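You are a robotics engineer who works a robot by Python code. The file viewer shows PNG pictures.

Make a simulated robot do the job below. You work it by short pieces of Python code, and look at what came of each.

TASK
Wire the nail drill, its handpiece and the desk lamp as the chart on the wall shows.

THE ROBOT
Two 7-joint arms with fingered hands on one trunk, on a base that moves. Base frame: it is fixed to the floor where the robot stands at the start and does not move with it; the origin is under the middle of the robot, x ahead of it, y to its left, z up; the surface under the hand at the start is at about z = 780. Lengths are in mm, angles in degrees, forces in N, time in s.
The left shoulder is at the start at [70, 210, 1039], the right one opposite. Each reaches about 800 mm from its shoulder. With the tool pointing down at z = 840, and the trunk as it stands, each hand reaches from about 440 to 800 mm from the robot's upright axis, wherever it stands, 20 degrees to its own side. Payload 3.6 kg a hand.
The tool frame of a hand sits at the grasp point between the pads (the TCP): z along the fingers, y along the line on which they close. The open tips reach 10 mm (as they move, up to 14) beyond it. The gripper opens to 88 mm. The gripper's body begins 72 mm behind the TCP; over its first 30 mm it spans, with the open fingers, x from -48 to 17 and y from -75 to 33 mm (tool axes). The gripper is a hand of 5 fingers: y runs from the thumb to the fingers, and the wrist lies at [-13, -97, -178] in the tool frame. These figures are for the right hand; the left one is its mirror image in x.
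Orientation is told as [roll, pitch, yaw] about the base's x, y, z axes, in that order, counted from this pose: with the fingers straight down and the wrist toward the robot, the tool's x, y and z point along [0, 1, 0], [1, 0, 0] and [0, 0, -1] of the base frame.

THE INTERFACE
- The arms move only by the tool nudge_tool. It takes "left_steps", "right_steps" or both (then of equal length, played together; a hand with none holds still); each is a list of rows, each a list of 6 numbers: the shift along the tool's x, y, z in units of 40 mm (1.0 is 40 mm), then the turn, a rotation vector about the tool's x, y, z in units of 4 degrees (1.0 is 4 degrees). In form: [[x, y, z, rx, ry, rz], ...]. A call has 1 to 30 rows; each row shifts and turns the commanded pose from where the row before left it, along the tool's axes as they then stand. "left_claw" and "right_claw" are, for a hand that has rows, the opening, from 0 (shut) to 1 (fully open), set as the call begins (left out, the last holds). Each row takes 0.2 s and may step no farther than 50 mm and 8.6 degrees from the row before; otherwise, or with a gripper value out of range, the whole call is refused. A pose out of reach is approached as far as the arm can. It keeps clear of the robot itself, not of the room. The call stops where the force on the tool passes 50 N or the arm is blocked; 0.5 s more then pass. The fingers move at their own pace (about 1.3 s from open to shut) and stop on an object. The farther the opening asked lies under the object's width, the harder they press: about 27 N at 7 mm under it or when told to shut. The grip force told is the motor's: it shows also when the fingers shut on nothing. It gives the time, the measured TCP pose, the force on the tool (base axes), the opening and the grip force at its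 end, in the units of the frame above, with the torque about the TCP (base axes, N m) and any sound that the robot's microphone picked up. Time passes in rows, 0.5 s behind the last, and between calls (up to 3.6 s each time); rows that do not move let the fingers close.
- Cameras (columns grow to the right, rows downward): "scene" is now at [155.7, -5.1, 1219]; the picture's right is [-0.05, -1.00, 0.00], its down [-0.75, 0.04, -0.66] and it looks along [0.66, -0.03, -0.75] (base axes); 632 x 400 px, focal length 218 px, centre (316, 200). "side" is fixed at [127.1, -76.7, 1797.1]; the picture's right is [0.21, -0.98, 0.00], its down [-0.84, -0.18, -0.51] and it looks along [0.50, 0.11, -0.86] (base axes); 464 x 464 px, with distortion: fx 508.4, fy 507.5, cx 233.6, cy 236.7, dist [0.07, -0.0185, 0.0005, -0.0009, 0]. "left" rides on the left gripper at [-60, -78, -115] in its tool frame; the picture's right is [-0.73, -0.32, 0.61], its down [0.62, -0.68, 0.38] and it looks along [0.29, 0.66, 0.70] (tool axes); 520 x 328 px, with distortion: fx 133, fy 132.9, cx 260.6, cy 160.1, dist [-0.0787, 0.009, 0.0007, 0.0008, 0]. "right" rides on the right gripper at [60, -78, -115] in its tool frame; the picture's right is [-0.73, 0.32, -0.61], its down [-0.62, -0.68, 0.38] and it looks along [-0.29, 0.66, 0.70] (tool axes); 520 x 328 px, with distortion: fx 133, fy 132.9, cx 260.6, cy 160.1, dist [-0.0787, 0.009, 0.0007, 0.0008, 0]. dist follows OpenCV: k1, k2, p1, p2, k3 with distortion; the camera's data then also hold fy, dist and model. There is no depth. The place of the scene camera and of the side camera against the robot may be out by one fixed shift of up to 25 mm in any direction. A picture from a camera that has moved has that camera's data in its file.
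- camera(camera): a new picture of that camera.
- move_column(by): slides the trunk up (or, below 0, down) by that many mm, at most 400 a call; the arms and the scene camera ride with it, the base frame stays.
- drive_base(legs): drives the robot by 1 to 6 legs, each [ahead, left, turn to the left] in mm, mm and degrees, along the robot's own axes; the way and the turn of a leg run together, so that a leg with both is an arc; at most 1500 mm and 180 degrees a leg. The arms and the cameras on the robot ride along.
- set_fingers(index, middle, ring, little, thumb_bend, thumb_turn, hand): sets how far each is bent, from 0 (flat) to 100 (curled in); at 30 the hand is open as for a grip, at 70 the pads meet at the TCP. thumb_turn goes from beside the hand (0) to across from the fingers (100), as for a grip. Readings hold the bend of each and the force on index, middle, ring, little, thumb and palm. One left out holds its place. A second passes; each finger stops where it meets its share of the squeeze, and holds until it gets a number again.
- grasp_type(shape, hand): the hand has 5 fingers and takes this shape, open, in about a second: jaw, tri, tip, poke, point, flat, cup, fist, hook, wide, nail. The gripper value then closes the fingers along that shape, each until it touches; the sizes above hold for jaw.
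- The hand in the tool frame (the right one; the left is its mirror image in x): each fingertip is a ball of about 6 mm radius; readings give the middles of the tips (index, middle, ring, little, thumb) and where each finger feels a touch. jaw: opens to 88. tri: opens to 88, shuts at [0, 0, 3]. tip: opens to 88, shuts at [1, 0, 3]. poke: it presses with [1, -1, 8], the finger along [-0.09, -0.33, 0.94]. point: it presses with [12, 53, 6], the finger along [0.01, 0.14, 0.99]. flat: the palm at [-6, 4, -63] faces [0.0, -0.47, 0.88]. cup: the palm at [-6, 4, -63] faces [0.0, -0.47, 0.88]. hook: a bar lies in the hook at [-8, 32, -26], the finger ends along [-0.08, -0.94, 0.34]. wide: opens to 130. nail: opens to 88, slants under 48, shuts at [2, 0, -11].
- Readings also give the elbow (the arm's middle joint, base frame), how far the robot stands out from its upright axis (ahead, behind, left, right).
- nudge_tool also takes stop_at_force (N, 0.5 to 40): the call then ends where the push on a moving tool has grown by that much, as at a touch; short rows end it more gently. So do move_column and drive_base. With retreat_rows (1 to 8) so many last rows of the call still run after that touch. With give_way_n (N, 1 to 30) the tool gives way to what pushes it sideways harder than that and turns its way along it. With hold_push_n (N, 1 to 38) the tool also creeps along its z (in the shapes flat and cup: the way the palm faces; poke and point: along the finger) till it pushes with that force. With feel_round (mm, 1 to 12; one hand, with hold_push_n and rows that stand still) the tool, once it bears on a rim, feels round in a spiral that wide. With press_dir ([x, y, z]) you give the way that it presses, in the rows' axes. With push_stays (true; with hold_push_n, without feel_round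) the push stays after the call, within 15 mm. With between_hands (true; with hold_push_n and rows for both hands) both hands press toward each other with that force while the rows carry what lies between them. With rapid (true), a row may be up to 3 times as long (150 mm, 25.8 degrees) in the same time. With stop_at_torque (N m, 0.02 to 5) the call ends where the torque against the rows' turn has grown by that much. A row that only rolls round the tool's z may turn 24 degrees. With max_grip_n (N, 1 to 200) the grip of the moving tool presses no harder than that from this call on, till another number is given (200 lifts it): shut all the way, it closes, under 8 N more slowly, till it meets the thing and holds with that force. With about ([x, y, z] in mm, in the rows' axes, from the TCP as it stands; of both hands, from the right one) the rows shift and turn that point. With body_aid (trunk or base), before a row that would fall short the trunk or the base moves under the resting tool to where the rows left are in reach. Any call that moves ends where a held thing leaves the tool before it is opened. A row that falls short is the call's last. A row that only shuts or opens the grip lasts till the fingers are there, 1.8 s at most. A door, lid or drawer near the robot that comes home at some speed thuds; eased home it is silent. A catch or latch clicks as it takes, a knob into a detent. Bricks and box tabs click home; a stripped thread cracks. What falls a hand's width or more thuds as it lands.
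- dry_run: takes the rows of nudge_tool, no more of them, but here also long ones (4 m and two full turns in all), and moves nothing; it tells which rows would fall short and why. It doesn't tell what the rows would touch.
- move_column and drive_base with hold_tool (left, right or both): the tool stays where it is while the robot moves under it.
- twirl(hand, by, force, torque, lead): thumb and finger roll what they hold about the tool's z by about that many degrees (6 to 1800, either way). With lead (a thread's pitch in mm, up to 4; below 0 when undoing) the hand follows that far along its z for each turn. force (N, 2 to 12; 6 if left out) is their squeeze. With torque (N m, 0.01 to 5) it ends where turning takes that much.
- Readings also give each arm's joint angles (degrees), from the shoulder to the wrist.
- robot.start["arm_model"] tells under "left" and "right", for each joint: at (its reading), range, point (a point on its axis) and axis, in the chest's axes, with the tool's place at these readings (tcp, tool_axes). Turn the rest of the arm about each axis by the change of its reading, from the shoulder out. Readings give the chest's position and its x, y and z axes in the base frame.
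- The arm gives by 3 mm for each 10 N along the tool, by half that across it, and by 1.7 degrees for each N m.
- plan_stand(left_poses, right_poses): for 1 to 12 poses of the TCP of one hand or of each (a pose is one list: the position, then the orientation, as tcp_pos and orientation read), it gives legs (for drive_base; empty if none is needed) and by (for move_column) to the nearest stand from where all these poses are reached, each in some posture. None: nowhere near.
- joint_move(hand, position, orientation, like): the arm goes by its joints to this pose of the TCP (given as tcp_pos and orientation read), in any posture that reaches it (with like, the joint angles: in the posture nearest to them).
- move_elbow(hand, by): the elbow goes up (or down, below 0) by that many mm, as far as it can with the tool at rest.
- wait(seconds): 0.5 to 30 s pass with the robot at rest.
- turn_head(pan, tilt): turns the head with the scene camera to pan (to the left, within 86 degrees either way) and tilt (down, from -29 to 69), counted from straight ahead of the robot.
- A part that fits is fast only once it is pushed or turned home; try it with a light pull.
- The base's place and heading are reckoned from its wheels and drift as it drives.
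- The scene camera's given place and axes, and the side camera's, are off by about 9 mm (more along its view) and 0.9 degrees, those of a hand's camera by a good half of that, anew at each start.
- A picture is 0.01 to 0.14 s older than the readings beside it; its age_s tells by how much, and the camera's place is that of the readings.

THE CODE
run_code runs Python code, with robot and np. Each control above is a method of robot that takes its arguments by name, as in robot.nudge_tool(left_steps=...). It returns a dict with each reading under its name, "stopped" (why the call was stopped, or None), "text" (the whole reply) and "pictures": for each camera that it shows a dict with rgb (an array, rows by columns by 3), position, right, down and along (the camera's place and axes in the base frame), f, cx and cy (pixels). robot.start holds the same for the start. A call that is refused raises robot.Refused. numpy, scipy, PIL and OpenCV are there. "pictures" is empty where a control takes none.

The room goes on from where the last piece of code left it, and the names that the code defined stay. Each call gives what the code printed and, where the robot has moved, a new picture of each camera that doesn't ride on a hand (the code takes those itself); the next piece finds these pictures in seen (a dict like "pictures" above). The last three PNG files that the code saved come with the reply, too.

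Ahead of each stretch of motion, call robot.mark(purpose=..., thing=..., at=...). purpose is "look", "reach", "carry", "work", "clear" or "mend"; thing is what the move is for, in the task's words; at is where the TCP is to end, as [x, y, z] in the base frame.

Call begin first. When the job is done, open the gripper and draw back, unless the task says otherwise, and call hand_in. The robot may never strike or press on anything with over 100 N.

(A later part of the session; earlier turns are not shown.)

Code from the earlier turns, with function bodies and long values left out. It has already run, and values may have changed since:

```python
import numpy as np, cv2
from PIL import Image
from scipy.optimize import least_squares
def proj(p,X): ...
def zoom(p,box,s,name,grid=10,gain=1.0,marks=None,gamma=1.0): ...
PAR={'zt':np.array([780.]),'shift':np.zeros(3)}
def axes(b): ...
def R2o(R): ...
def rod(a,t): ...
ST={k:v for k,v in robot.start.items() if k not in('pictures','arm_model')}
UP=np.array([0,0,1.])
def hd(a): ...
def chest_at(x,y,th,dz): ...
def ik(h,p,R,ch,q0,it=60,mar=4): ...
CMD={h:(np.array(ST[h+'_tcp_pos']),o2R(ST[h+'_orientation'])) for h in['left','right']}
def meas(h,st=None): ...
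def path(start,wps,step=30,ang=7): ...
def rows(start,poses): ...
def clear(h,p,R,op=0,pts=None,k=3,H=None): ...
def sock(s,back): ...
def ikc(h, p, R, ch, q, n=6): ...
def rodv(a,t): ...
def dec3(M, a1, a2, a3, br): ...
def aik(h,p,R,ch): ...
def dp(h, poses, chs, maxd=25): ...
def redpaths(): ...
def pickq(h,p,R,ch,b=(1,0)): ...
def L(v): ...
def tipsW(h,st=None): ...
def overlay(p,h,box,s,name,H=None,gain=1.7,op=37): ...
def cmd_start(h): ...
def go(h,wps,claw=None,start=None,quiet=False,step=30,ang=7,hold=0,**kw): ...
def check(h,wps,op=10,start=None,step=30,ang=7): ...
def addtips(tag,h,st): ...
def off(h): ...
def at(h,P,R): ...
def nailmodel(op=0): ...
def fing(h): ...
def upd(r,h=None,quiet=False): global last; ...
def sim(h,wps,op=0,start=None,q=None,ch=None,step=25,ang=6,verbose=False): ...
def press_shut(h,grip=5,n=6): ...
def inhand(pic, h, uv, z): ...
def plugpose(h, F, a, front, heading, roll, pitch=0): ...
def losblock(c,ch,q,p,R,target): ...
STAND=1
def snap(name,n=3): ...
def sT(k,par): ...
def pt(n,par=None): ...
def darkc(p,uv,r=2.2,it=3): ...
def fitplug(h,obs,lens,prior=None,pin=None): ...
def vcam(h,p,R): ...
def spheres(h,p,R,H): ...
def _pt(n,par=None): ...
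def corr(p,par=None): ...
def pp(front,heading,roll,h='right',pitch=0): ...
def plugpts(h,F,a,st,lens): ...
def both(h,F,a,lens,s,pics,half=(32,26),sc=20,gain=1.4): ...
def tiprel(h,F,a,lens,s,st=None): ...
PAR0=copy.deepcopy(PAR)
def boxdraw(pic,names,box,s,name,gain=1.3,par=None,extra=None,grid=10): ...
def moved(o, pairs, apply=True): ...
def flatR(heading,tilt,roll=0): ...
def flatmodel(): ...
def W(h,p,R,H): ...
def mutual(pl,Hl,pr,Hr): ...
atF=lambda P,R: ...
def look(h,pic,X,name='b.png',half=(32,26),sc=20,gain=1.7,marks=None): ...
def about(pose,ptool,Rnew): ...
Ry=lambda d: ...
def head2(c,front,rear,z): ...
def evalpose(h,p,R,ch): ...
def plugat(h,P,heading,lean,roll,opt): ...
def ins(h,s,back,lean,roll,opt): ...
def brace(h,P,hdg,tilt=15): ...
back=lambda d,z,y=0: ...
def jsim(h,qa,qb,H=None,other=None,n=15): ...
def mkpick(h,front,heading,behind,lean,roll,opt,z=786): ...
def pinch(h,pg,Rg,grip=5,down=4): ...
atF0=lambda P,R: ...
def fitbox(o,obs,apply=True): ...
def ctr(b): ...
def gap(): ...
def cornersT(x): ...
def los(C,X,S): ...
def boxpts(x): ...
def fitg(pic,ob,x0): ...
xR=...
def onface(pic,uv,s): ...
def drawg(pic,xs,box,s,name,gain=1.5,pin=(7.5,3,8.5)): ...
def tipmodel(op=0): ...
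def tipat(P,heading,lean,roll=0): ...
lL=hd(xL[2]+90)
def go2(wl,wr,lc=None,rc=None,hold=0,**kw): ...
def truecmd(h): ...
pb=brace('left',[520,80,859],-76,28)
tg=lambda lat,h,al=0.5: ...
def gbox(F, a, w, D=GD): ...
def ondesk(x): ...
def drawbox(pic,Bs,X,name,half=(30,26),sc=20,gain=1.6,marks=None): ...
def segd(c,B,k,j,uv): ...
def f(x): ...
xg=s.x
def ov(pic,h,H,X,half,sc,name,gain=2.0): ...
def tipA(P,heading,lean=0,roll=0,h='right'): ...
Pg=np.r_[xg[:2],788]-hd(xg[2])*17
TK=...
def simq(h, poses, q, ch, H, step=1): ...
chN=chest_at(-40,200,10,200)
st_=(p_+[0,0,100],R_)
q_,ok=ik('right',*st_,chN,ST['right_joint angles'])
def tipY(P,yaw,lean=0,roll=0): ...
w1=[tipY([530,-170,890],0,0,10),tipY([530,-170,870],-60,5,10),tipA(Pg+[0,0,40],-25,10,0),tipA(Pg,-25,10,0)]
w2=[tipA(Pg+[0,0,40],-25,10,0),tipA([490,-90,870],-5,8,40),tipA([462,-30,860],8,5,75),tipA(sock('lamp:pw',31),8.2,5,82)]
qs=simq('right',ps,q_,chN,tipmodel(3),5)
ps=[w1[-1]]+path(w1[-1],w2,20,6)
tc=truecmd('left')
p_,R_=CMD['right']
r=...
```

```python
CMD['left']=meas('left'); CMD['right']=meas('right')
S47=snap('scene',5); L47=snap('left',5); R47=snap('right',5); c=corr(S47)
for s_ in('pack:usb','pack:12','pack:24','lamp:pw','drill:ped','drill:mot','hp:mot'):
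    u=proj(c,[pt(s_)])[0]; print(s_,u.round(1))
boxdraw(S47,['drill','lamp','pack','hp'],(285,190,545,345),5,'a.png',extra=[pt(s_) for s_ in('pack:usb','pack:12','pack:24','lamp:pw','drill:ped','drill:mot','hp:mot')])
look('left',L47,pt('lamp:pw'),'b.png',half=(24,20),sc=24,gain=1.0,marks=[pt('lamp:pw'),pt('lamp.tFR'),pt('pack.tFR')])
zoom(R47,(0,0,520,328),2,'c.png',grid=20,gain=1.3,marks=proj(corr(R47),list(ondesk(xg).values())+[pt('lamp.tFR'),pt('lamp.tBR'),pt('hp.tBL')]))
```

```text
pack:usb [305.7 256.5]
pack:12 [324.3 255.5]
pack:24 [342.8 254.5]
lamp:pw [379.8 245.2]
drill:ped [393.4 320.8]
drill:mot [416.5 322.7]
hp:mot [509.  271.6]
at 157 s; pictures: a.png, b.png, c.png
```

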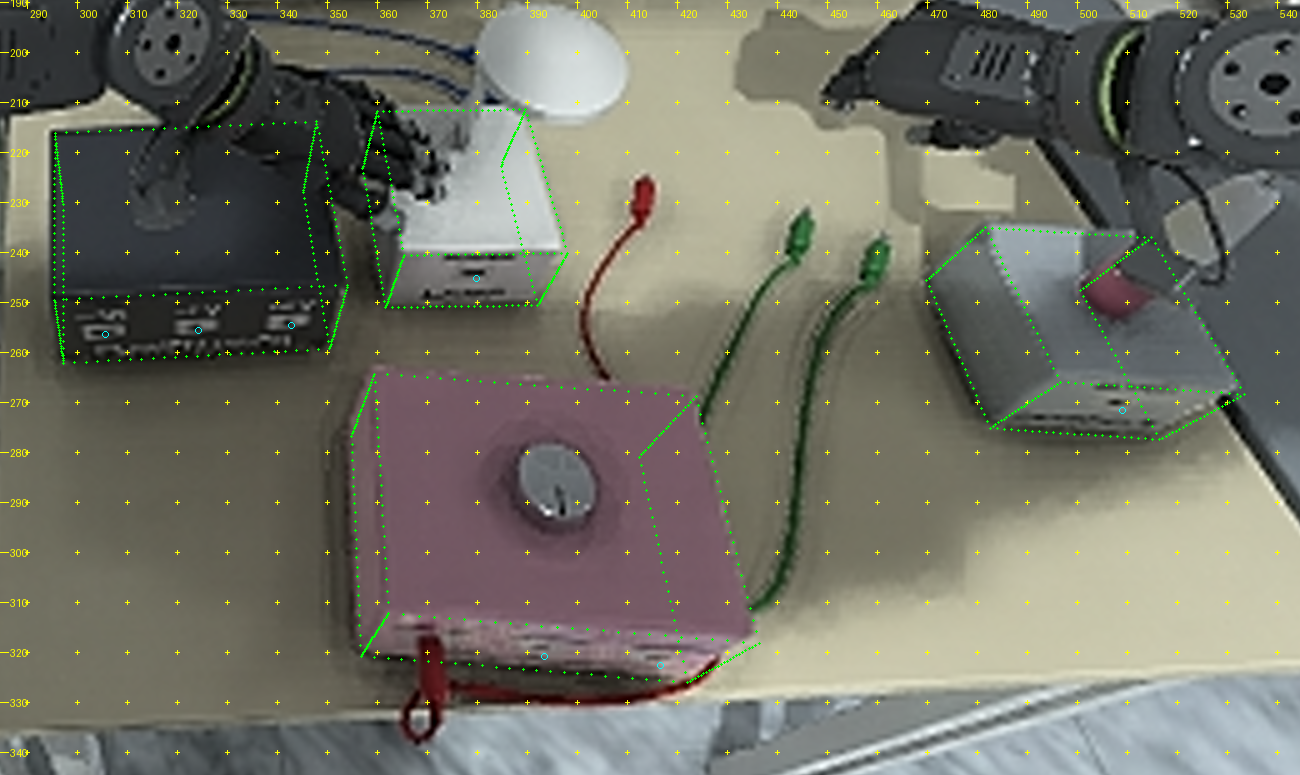

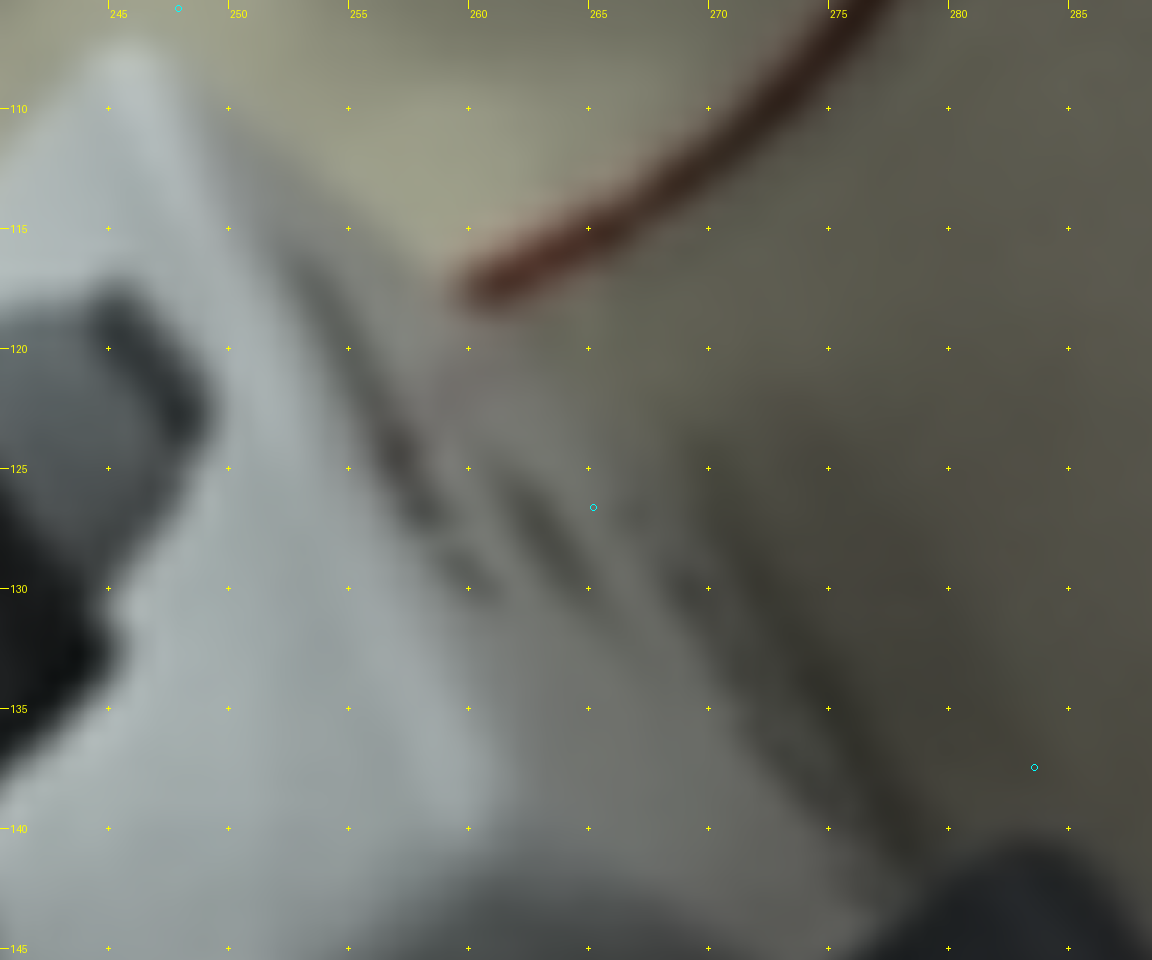

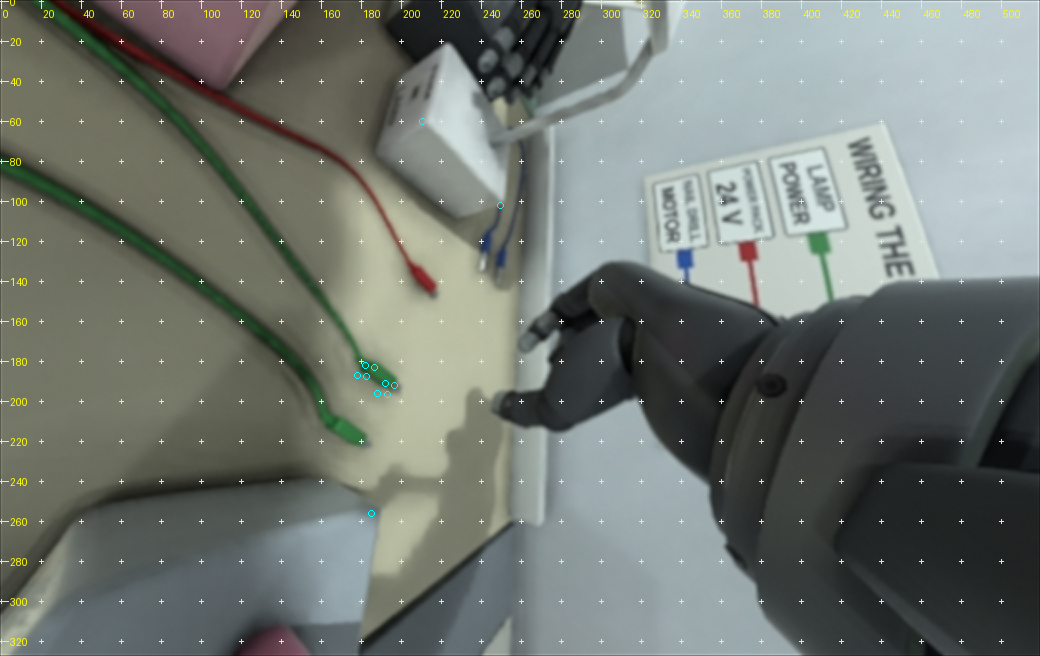

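```python
def newstand(dx,dy,dth=0.):
    global STAND
    Rz=rod(UP,np.radians(dth)); c=np.array([400,0,0.]); T=lambda xy:(c+Rz@(np.r_[xy,0]-c))[:2]+[dx,dy]
    for k in range(STAND): s=PAR['stand%d'%k]; PAR['stand%d'%k]=np.array([s[0]+dx,s[1]+dy,s[2]+dth])
    PAR['stand%d'%STAND]=np.array([dx,dy,dth],float); STAND+=1
    for P_ in(PAR,PAR0):
        for o in('pack','lamp','drill','hp'): P_[o]=np.r_[T(P_[o][:2]),P_[o][2]+dth,P_[o][3:]]
    return T
T=newstand(4,2); xg[:2]=T(xg[:2]); xR[:2]=T(xR[:2])
for p_ in(S47,L47,R47): p_['stand']=STAND
Pg=np.r_[xg[:2],788]-hd(xg[2])*17
w1=[tipY([535,-165,895],0,0,10)+(30,7.5),tipY([535,-165,865],-60,5,10)+(30,7.5),tipA(Pg+[0,0,30],-25,10,0)+(30,7.5)]
ps=path(CMD['right'],w1); print(len(ps)); sim('right',[w[:2] for w in w1])
t_=robot.dry_run(right_steps=rows(CMD['right'],path(CMD['right'],w1+[tipA(Pg-[0,0,4],-25,10,0)+(40,7)])))['text']; print(t_)
if t_.startswith('every'):
    robot.mark(purpose='reach',thing='green plug',at=L(tipA(Pg,-25,10,0)[0]))
    r=go('right',w1,claw=0.25); print(off('right'),ST['right_fingertips'],ST['right_elbow'],ST['chest position'])
    R48=snap('right',5); drawbox(R48,[ondesk(xg)],Pg,'a.png',half=(36,32),sc=17,marks=list(tipsW('right')[[0,4]]))
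```

```text
27
sim clearance (34, 'hp', 'index', [548.0, -162.0, 839.0]) margin (2, [72.0, 55.0, -104.0, 78.0, 55.0, -79.0, 142.0]) end [  78.   41. -122.   60.   74.  -79.  159.]
every row is in reach
right fingertips at the last pose, as now bent (base frame): [[549.0, -178.0, 783.0], [545.0, -151.0, 825.0], [533.0, -142.0, 828.0], [524.0, -137.0, 833.0], [565.0, -141.0, 784.0]]
t 162.8 stopped: None
  right [555.9, -160.0, 820.5] [10.0, -0.2, -115.2] F [-0.4, -0.9, -0.2] T [0.0, 0.04, 0.02] open 23.3 grip 0.1 q [75.0, 43.0, -116.0, 62.0, 70.0, -82.0, 159.0]
  > right joints allow a turn about the tool's z of: [40.0, -220.0]
[ 0.63693156  0.25953388 -0.12480471] [[0.0, 16.5, 3.0], [-6.7, -3.7, -39.1], [-21.3, -6.4, -46.5], [-29.7, -6.9, -50.3], [-0.3, -18.3, 2.0]] [333.0, -142.9, 1165.6] [-31.4, 198.1, 1239.6]
at 163 s; pictures: scene, side, a.png
```

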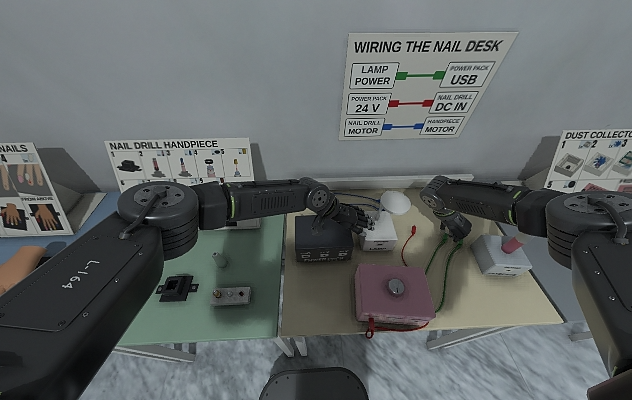

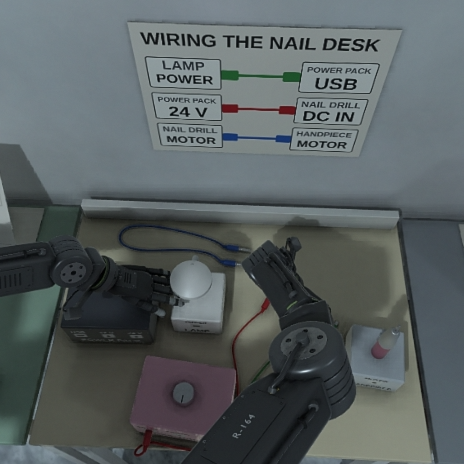

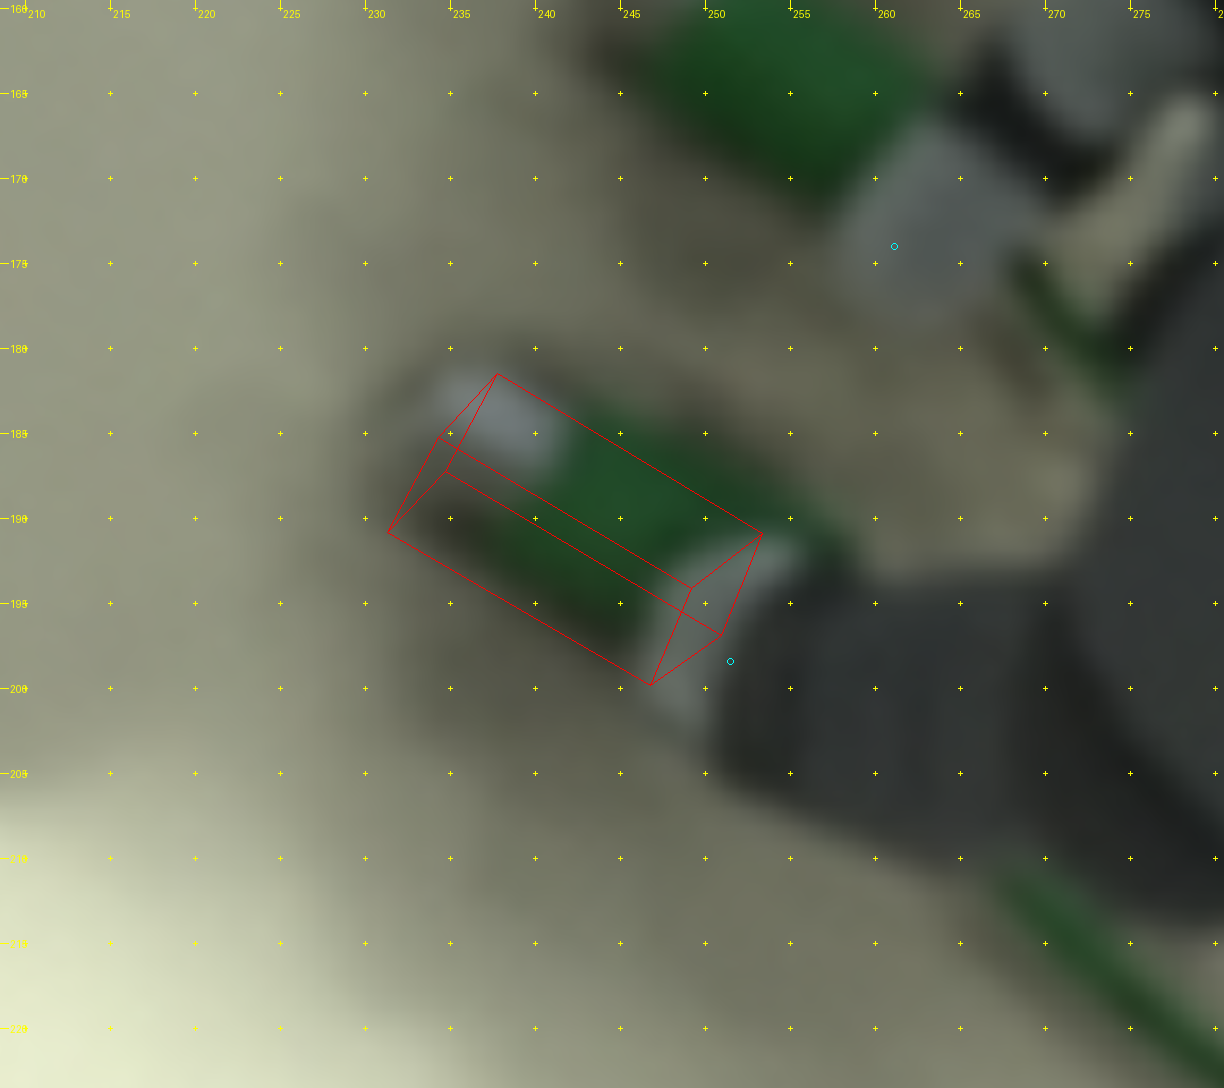

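```python
R48=snap('right',10); zoom(R48,(228,150,268,204),22,'a.png',grid=5,gain=3.0,gamma=0.9)
L48=snap('left',8); drawbox(L48,[ondesk(xg),ondesk(np.r_[xR[:3],0])],Pg,'b.png',half=(22,18),sc=26,gain=1.5,marks=list(tipsW('right')[[0,4]]))
S48=snap('scene',8); drawbox(S48,[ondesk(xg),ondesk(np.r_[xR[:3],0])],Pg,'c.png',half=(22,18),sc=26,gain=1.5,marks=list(tipsW('right')[[0,4]]))
```

```text
at 163 s; pictures: a.png, b.png, c.png
```

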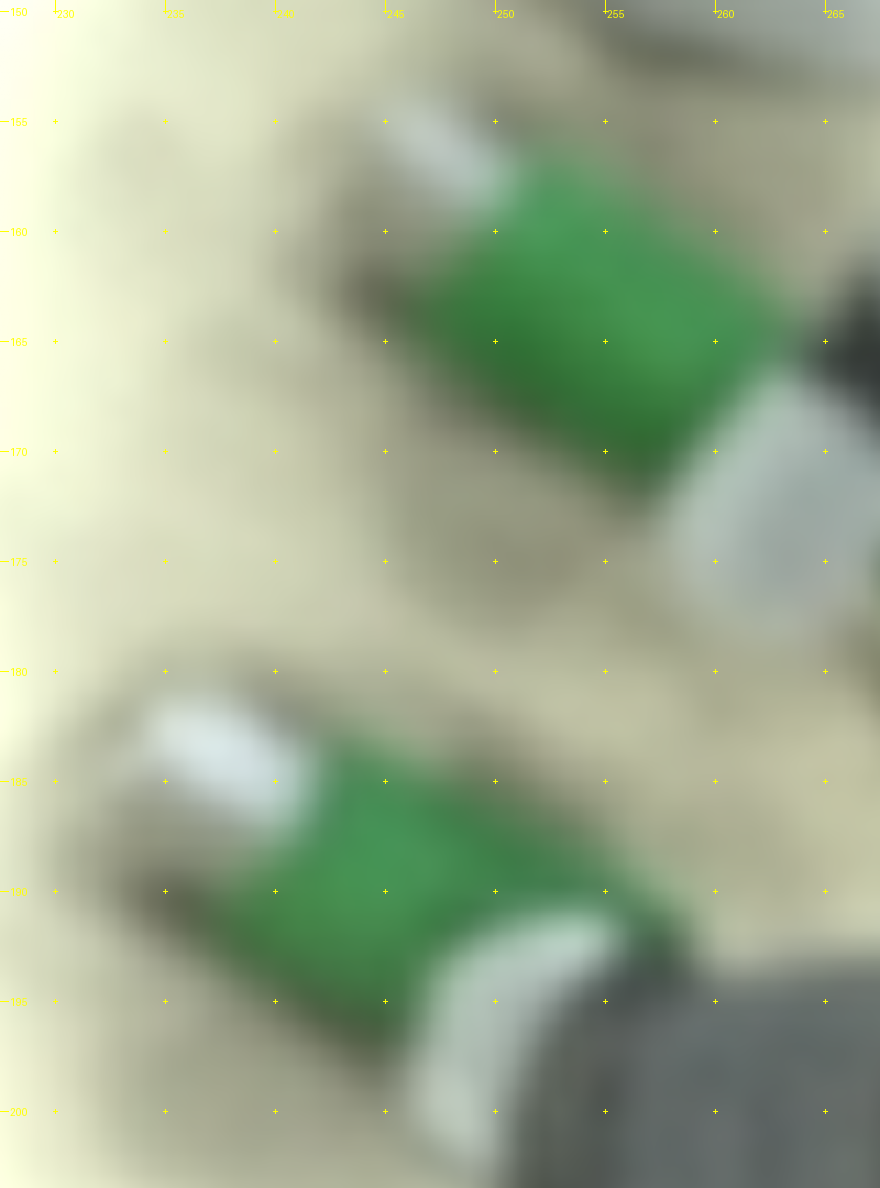

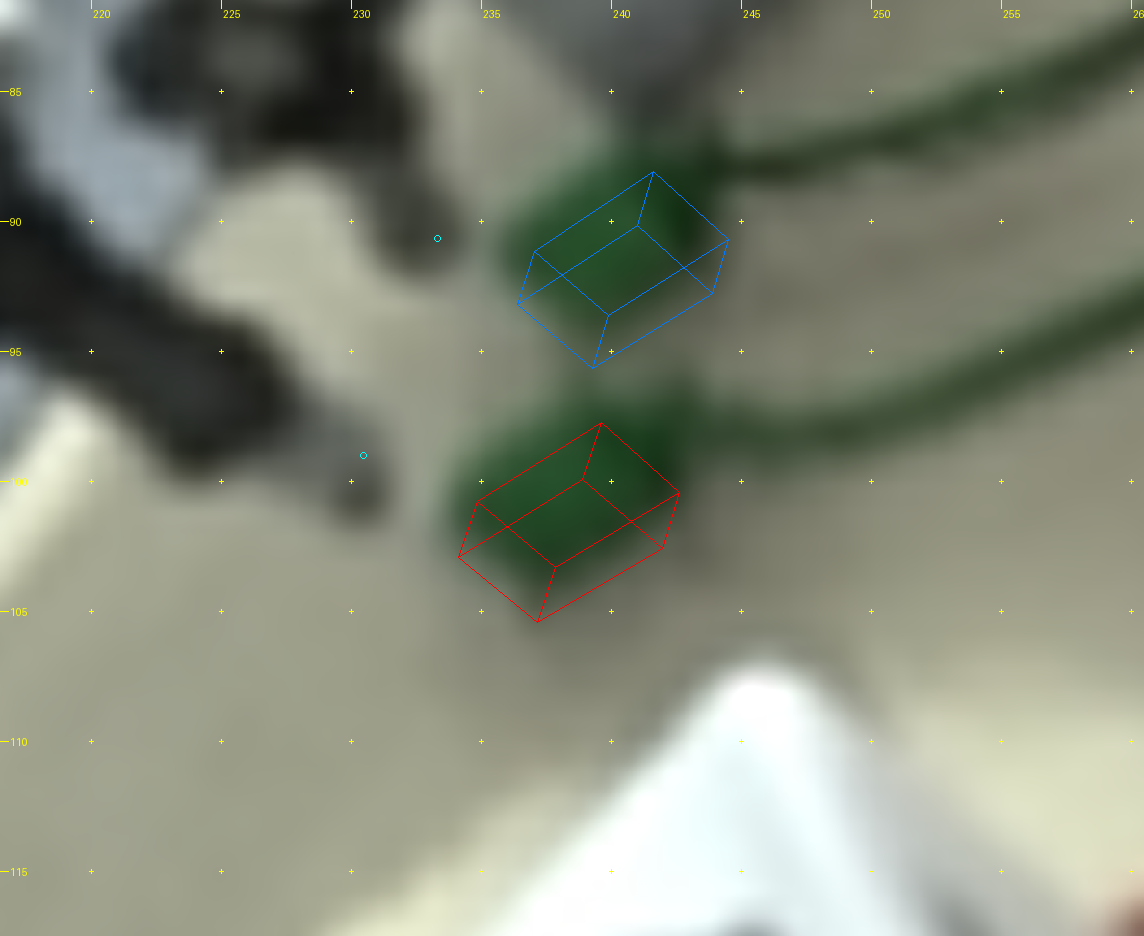

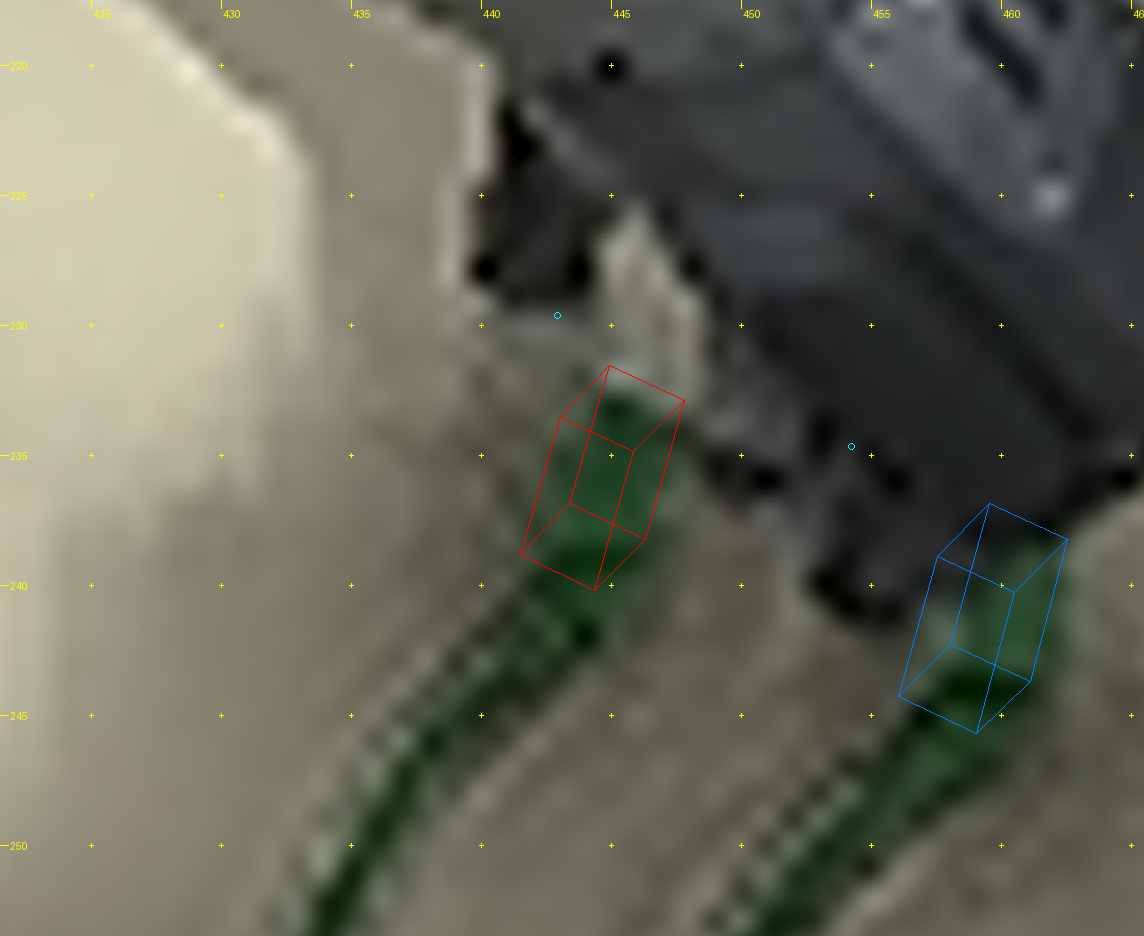

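```python
c=corr(R48); sh=np.array([1.0,-0.6])
def f(x):
    B=ondesk(np.r_[x,0]); return np.r_[np.concatenate([proj(c,[B[k]])[0]+sh-u for k,u in{'bFL':(237,190.3),'tFR':(243,182.5),'tBR':(258.9,191.5)}.items()]),segd(c,B,'bBL','bFL',np.array((244.5,197.3))-sh)]
s=least_squares(f,xg[:3]); print(s.x.round(1),s.fun.round(1),'was',xg[:3].round(1)); xg2=s.x
print(tipsW('right')[[0,4]].round(1))
mid=np.array(ST['right_fingertips'])[[0,4]].mean(0); PT=mid.copy(); print(mid)
Pg=np.r_[xg2[:2],787.3]-hd(xg2[2])*15.5
for lean in(10,6,3):
    a_=tipA(Pg,xg2[2],lean,-2); print(lean,a_[0].round(1),robot.dry_run(right_steps=rows(CMD['right'],path(CMD['right'],[(a_[0]+[0,0,10],a_[1],10,3),(a_[0]-[0,0,3],a_[1],10,3)])))['text'])
```

```text
[ 566.6 -166.6  -27.1] [-0.3  0.8  0.3 -0.3 -0.5  0.5  1.1] was [ 572.8 -167.3  -25. ]
[[ 549.3 -175.2  817.6]
 [ 563.7 -143.5  818.4]]
[-0.15 -0.9   2.5 ]
10 [ 552.2 -160.2  789.8] every row is in reach
right fingertips at the last pose, as now bent (base frame): [[544.0, -175.0, 785.0], [542.0, -150.0, 824.0], [530.0, -140.0, 829.0], [521.0, -135.0, 832.0], [560.0, -144.0, 785.0]]
6 [ 552.3 -160.3  789.8] every row is in reach
right fingertips at the last pose, as now bent (base frame): [[544.0, -175.0, 785.0], [544.0, -151.0, 825.0], [532.0, -141.0, 830.0], [524.0, -136.0, 834.0], [560.0, -144.0, 784.0]]
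3 [ 552.5 -160.3  789.8] every row is in reach
right fingertips at the last pose, as now bent (base frame): [[544.0, -175.0, 785.0], [546.0, -152.0, 826.0], [535.0, -143.0, 832.0], [527.0, -137.0, 836.0], [560.0, -144.0, 785.0]]
at 163 s; pictures: scene, side
```

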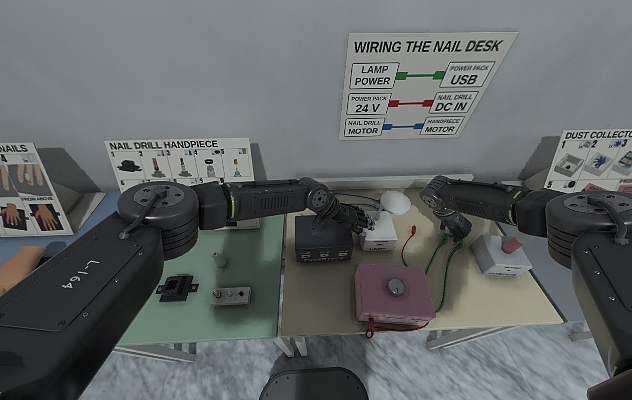

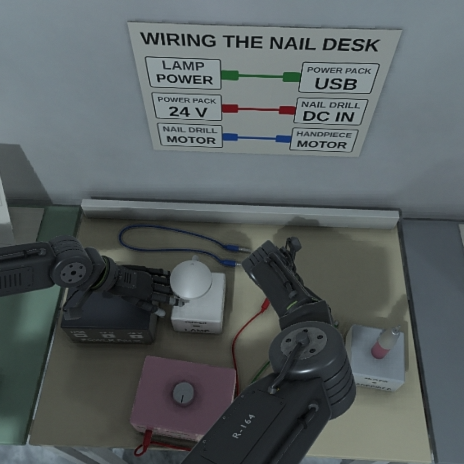

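```python
pg,Rg=tipA(Pg-[0,0,1],-26.5,5,-4)
t_=robot.dry_run(right_steps=rows(CMD['right'],path(CMD['right'],[(pg+[0,0,6],Rg,8,5),(pg-[0,0,3],Rg,2,5)])))['text']; print(t_)
if t_.startswith('every'):
    pinch('right',pg,Rg,grip=8,down=3)
    R49=snap('right',8); drawbox(R49,[ondesk(np.r_[xg2,0])],Pg,'a.png',half=(30,26),sc=20,gain=2.6,marks=list(tipsW('right')[[0,4]]))
```

```text
every row is in reach
right fingertips at the last pose, as now bent (base frame): [[544.0, -175.0, 784.0], [545.0, -150.0, 824.0], [533.0, -140.0, 830.0], [526.0, -135.0, 834.0], [560.0, -144.0, 783.0]]
t 165.3 stopped: stopped in row 9 (right hand): the force on the tool changed by as much as was asked; the commanded pose now lies on the row's line, as far along as the tool got
  right [552.9, -160.3, 791.3] [5.1, -4.0, -116.6] F [-0.6, -0.3, 1.3] T [0.02, -0.03, 0.0] open 23.2 grip 0.1 q [71.0, 34.0, -120.0, 45.0, 78.0, -81.0, 150.0]
  > right joints allow a turn about the tool's z of: [10.0, -200.0]
  > stopped in row 9 (right hand): the force on the tool changed by as much as was asked; the commanded pose now lies on the row's line, as far along as the tool got
[[ 545.7 -175.3  789.5]
 [ 560.9 -144.   788. ]] [0.0, 0.0, 0.0, 0.0, 1.3, 0.0]
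t 169.0 stopped: None
  right [552.2, -159.0, 789.6] [5.3, -3.9, -116.6] F [1.4, 1.6, 3.0] T [0.03, -0.05, 0.01] open 10.1 grip 8.1 q [71.0, 34.0, -120.0, 44.0, 78.0, -81.0, 150.0]
  > right joints allow a turn about the tool's z of: [10.0, -200.0]
  tips [[1.4, 8.7, 3.1], [-1.0, -9.4, 1.8]] ff [6.5, 0.1, 0.0, 0.0, 9.5, 0.1] touch [[1.6, 5.7, 2.5], None, None, None, [-0.1, -4.8, 4.3]]
[[ 549.7 -167.7  787.2]
 [ 555.6 -150.4  787.1]]
at 169 s; pictures: scene, side, a.png
```

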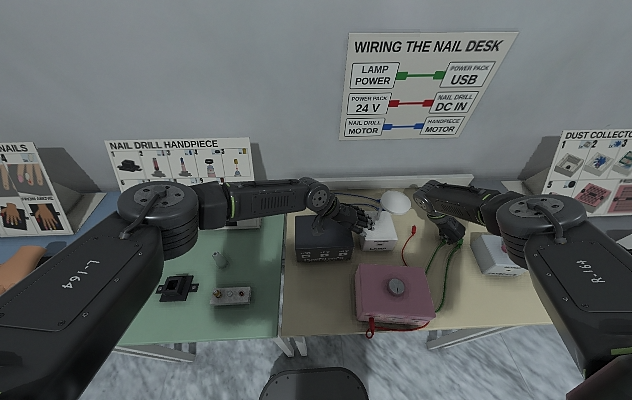

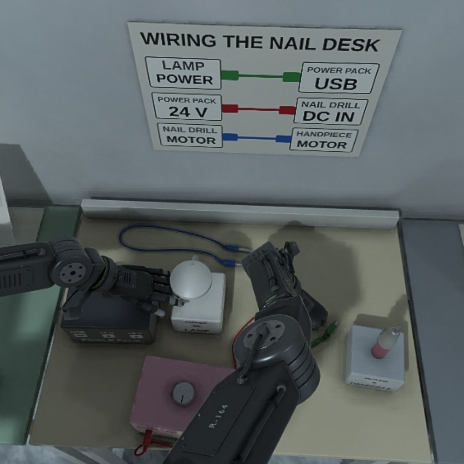

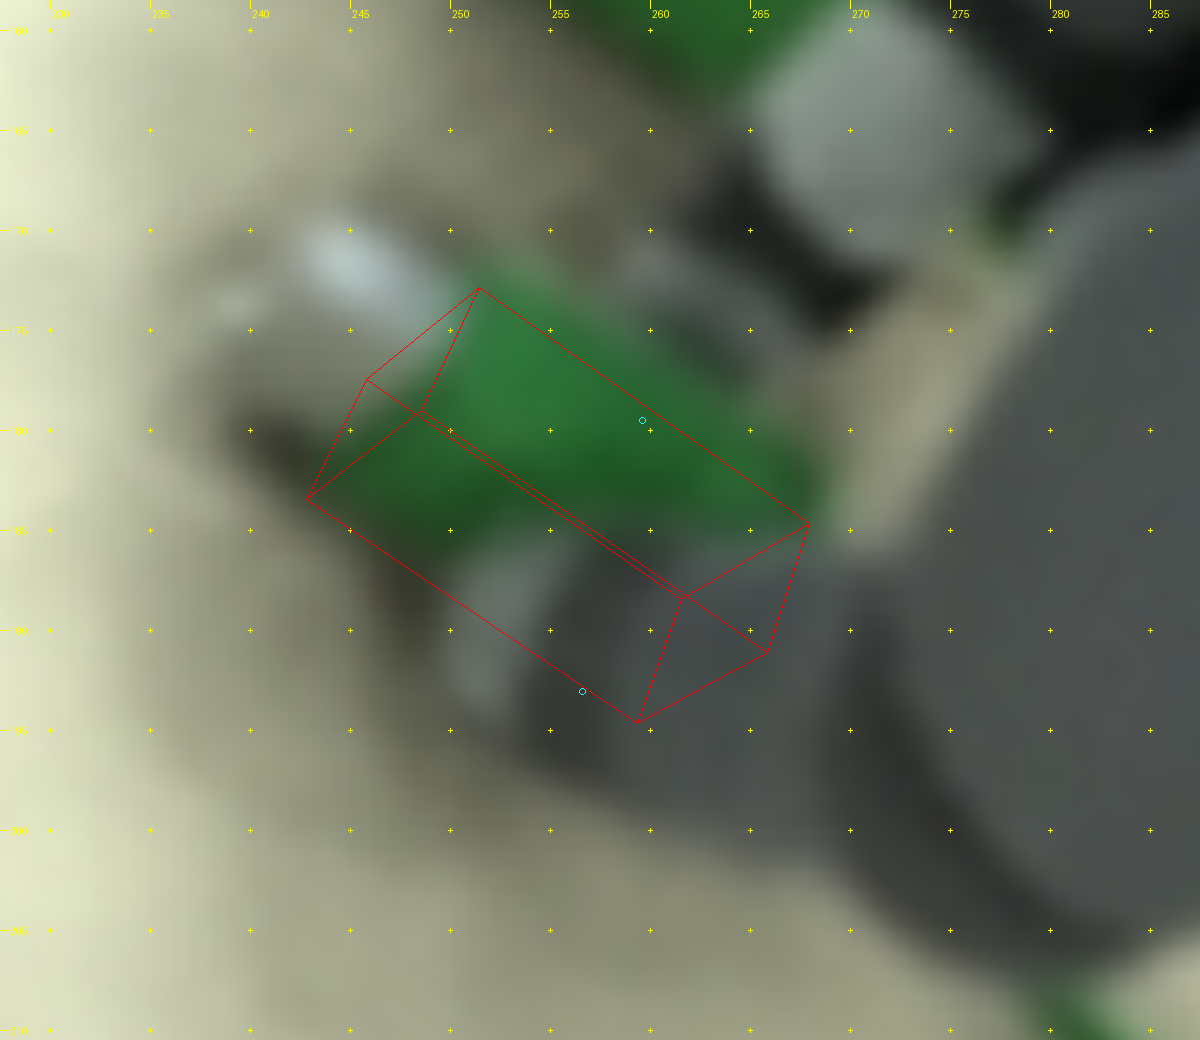

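```python
p_,R_=meas('right'); Fg=R_.T@(np.r_[xg2[:2],PAR['zt'][0]+6.55]-p_); ag=R_.T@hd(xg2[2]); wg=R_.T@hd(xg2[2]+90); print(Fg.round(1),ag.round(3),wg.round(3))
def gpose(front,heading,roll=90,pitch=0):
    # TCP pose for the green plug; roll 0: it stands as it lay, 90: level with the thumb on top
    A=hd(heading)*np.cos(np.radians(pitch))+UP*np.sin(np.radians(pitch)); w=rod(A,np.radians(roll))@hd(heading+90)
    R=np.array([A,w,np.cross(A,w)]).T@np.array([ag,wg,np.cross(ag,wg)]); return np.array(front,float)-R@Fg,R
fL,lLa=axes(PAR['lamp']); yl=PAR['lamp'][2]
pre=gpose(sock('lamp:pw',15)-lLa*35+[0,0,12],yl,88)
wr=[(p_+[0,0,28],R_,9,5),gpose([520,-105,865],-10,30)+(28,7),gpose([482,-35,858],6,72)+(28,7),pre+(20,7)]
print(R2o(pre[1]),[clear('right',*x,0,None,1,tipmodel(-1.5))[0] for x in path(CMD['right'],wr)[8::2]])
fin=gpose(sock('lamp:pw',0),yl,88); A_,n_=W('right',*fin,tipmodel(-1.5)); print('lowest',A_[(A_[:,2]-A_[:,3]).argmin()].round(),clear('right',*fin,0,None,3,tipmodel(-1.5)),clear('right',*gpose(sock('lamp:pw',13),yl,88),0,None,2,tipmodel(-1.5)))
pb=brace('left',[524,82,859],-76,28); print(mutual((pb[0]-[0,0,12],pb[1]),flatmodel(),fin,tipmodel(-1.5)))
robot.mark(purpose='carry',thing='green plug to LAMP POWER',at=L(fin[0]))
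r=go2([pb+(2,5)],wr)
if r:
    fing('right')
    robot.mark(purpose='work',thing='desk lamp (hold it down)',at=L(pb[0]-[0,0,12]))
    r=go('left',[(pb[0]-[0,0,5],pb[1])],hold=8,hold_push_n=18,press_dir=[float(v) for v in pb[1].T@-UP],push_stays=True)
    R50=snap('right',8); L50=snap('left',8)
    def gnow(st=None): p,R=meas('right',st); return gbox(p+R@Fg,R@ag,R@wg)
    Xc=meas('right')[0]+meas('right')[1]@Fg
    drawbox(R50,[gnow()],Xc,'a.png',gain=2.0,marks=list(tipsW('right')[[0,4]])); drawbox(L50,[gnow()],Xc,'b.png',half=(32,30),sc=19,gain=1.5,marks=[pt('lamp:pw')])
```

```text
[16.   0.2  4.3] [0.996 0.008 0.093] [ 0.014 -0.998 -0.067]
[  9.69394469  84.08266856 -77.40370846] [(82, 'head', 'wrist'), (88, 'drill', 'little'), (72, 'drill', 'little'), (56, 'drill', 'little'), (35, 'drill', 'little'), (19, 'drill', 'little')]
lowest [463.  29. 796.   7.] [(3, 'lamp', 'index'), (25, 'drill', 'palm'), (81, 'pack', 'thumb')] [(12, 'drill', 'palm'), (16, 'lamp', 'index')]
(33, 'index', 'thumb')
t 174.1 stopped: None
  left [496.8, 167.5, 841.4] [3.3, 0.0, -77.9] F [0.0, 0.4, 0.0] T [-0.04, -0.01, 0.02] open 80.6 grip 0.0 q [72.0, 2.0, -104.0, 59.0, 105.0, -35.0, -44.0]
  right [457.7, 22.0, 833.0] [7.3, 84.5, -79.8] F [0.7, 0.3, -0.3] T [-0.02, -0.01, -0.01] open 7.3 grip 8.3 q [57.0, 64.0, -100.0, 79.0, 148.0, -44.0, 68.0]
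  > left joints allow a turn about the tool's z of: [30.0, -10.0]
  > right joints allow a turn about the tool's z of: [40.0, -120.0]
  tips [[2.5, 8.7, 2.8], [0.7, -7.2, 1.5]] ff [6.5, 0.1, 0.0, 0.0, 6.3, 0.1] touch [[2.0, 5.3, 3.5], None, None, None, [1.2, -4.1, 2.2]]
t 176.6 stopped: None
  left [497.9, 166.9, 827.3] [3.7, -3.2, -77.6] F [-1.0, 4.6, 18.3] T [-1.63, -0.38, 0.03] open 80.6 grip 0.0 q [68.0, 2.0, -101.0, 56.0, 106.0, -34.0, -50.0]
  > left joints allow a turn about the tool's z of: [20.0, -10.0]
at 177 s; pictures: scene, side, a.png, b.png
```

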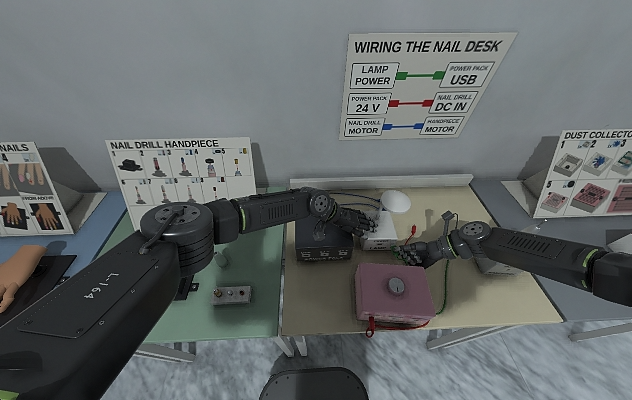

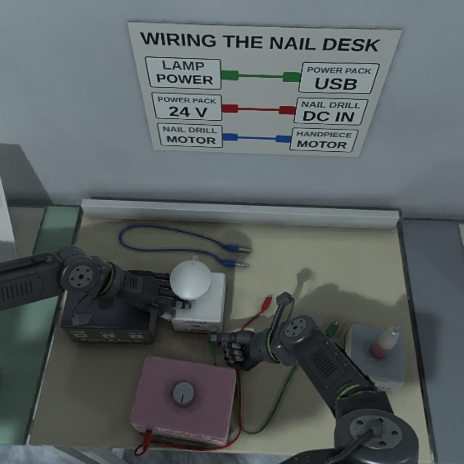

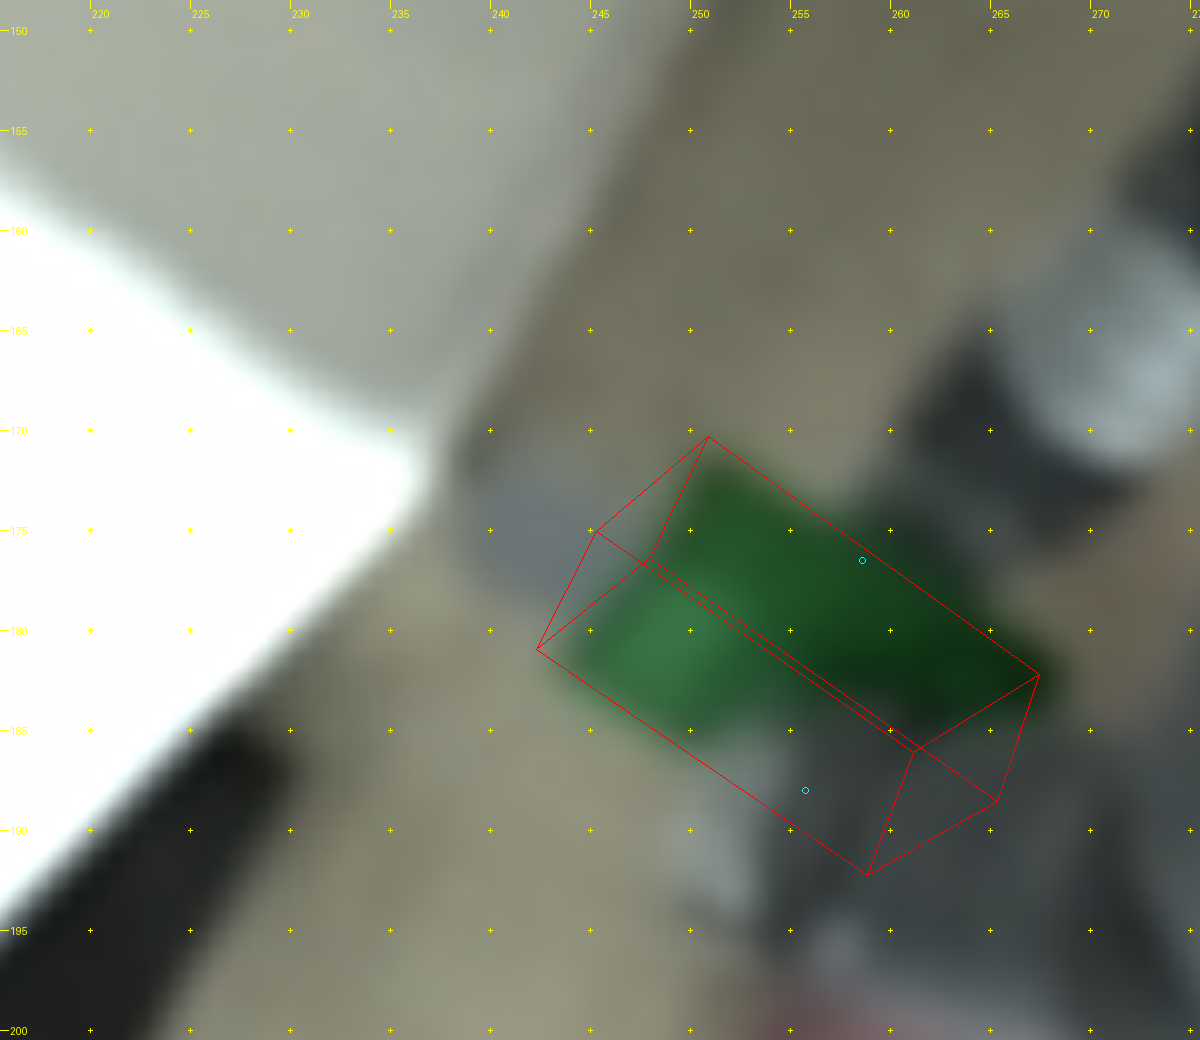

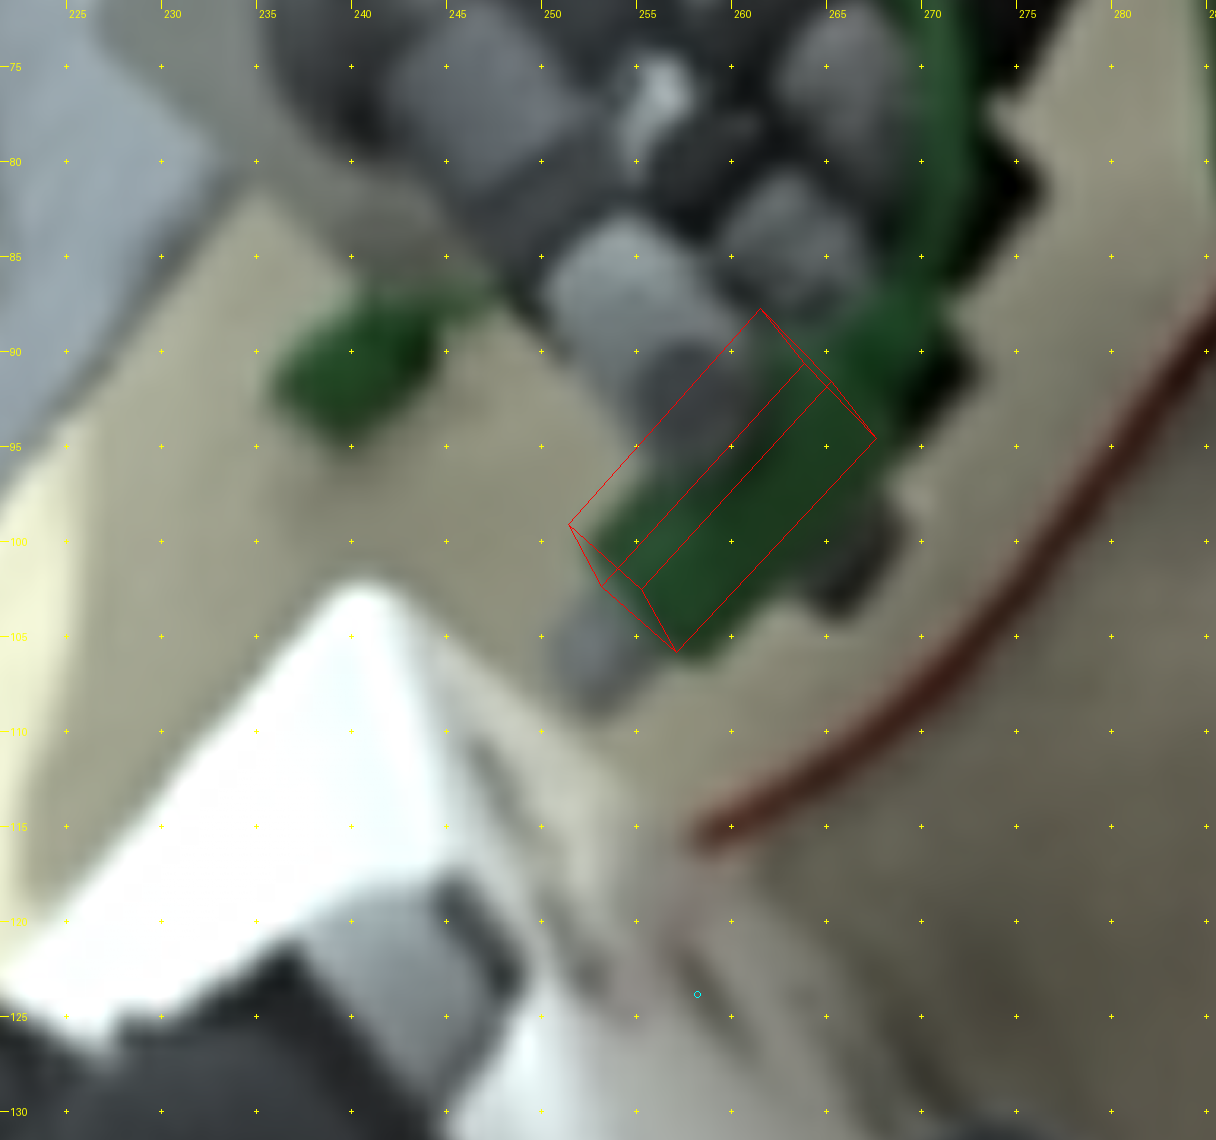

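```python
zoom(R50,(234,165,274,195),28,'a.png',grid=5,gain=2.4,gamma=0.9)
zoom(L50,(244,84,276,132),24,'b.png',grid=5,gain=1.8,gamma=0.9)
S50=snap('scene',10); D50=snap('side',10)
ims=[]
for pic,half,sc in((S50,(18,14),18),(D50,(22,16),15)):
    drawbox(pic,[gnow()],(Xc+pt('lamp:pw'))/2,'t.png',half=half,sc=sc,gain=1.5,marks=[pt('lamp:pw')]); ims.append(Image.open('t.png').copy())
im=Image.new('RGB',(1320,510)); im.paste(ims[0],(0,0)); im.paste(ims[1],(655,0)); im.save('c.png')
import os; os.remove('t.png')
```

```text
at 177 s; pictures: a.png, b.png, c.png
```

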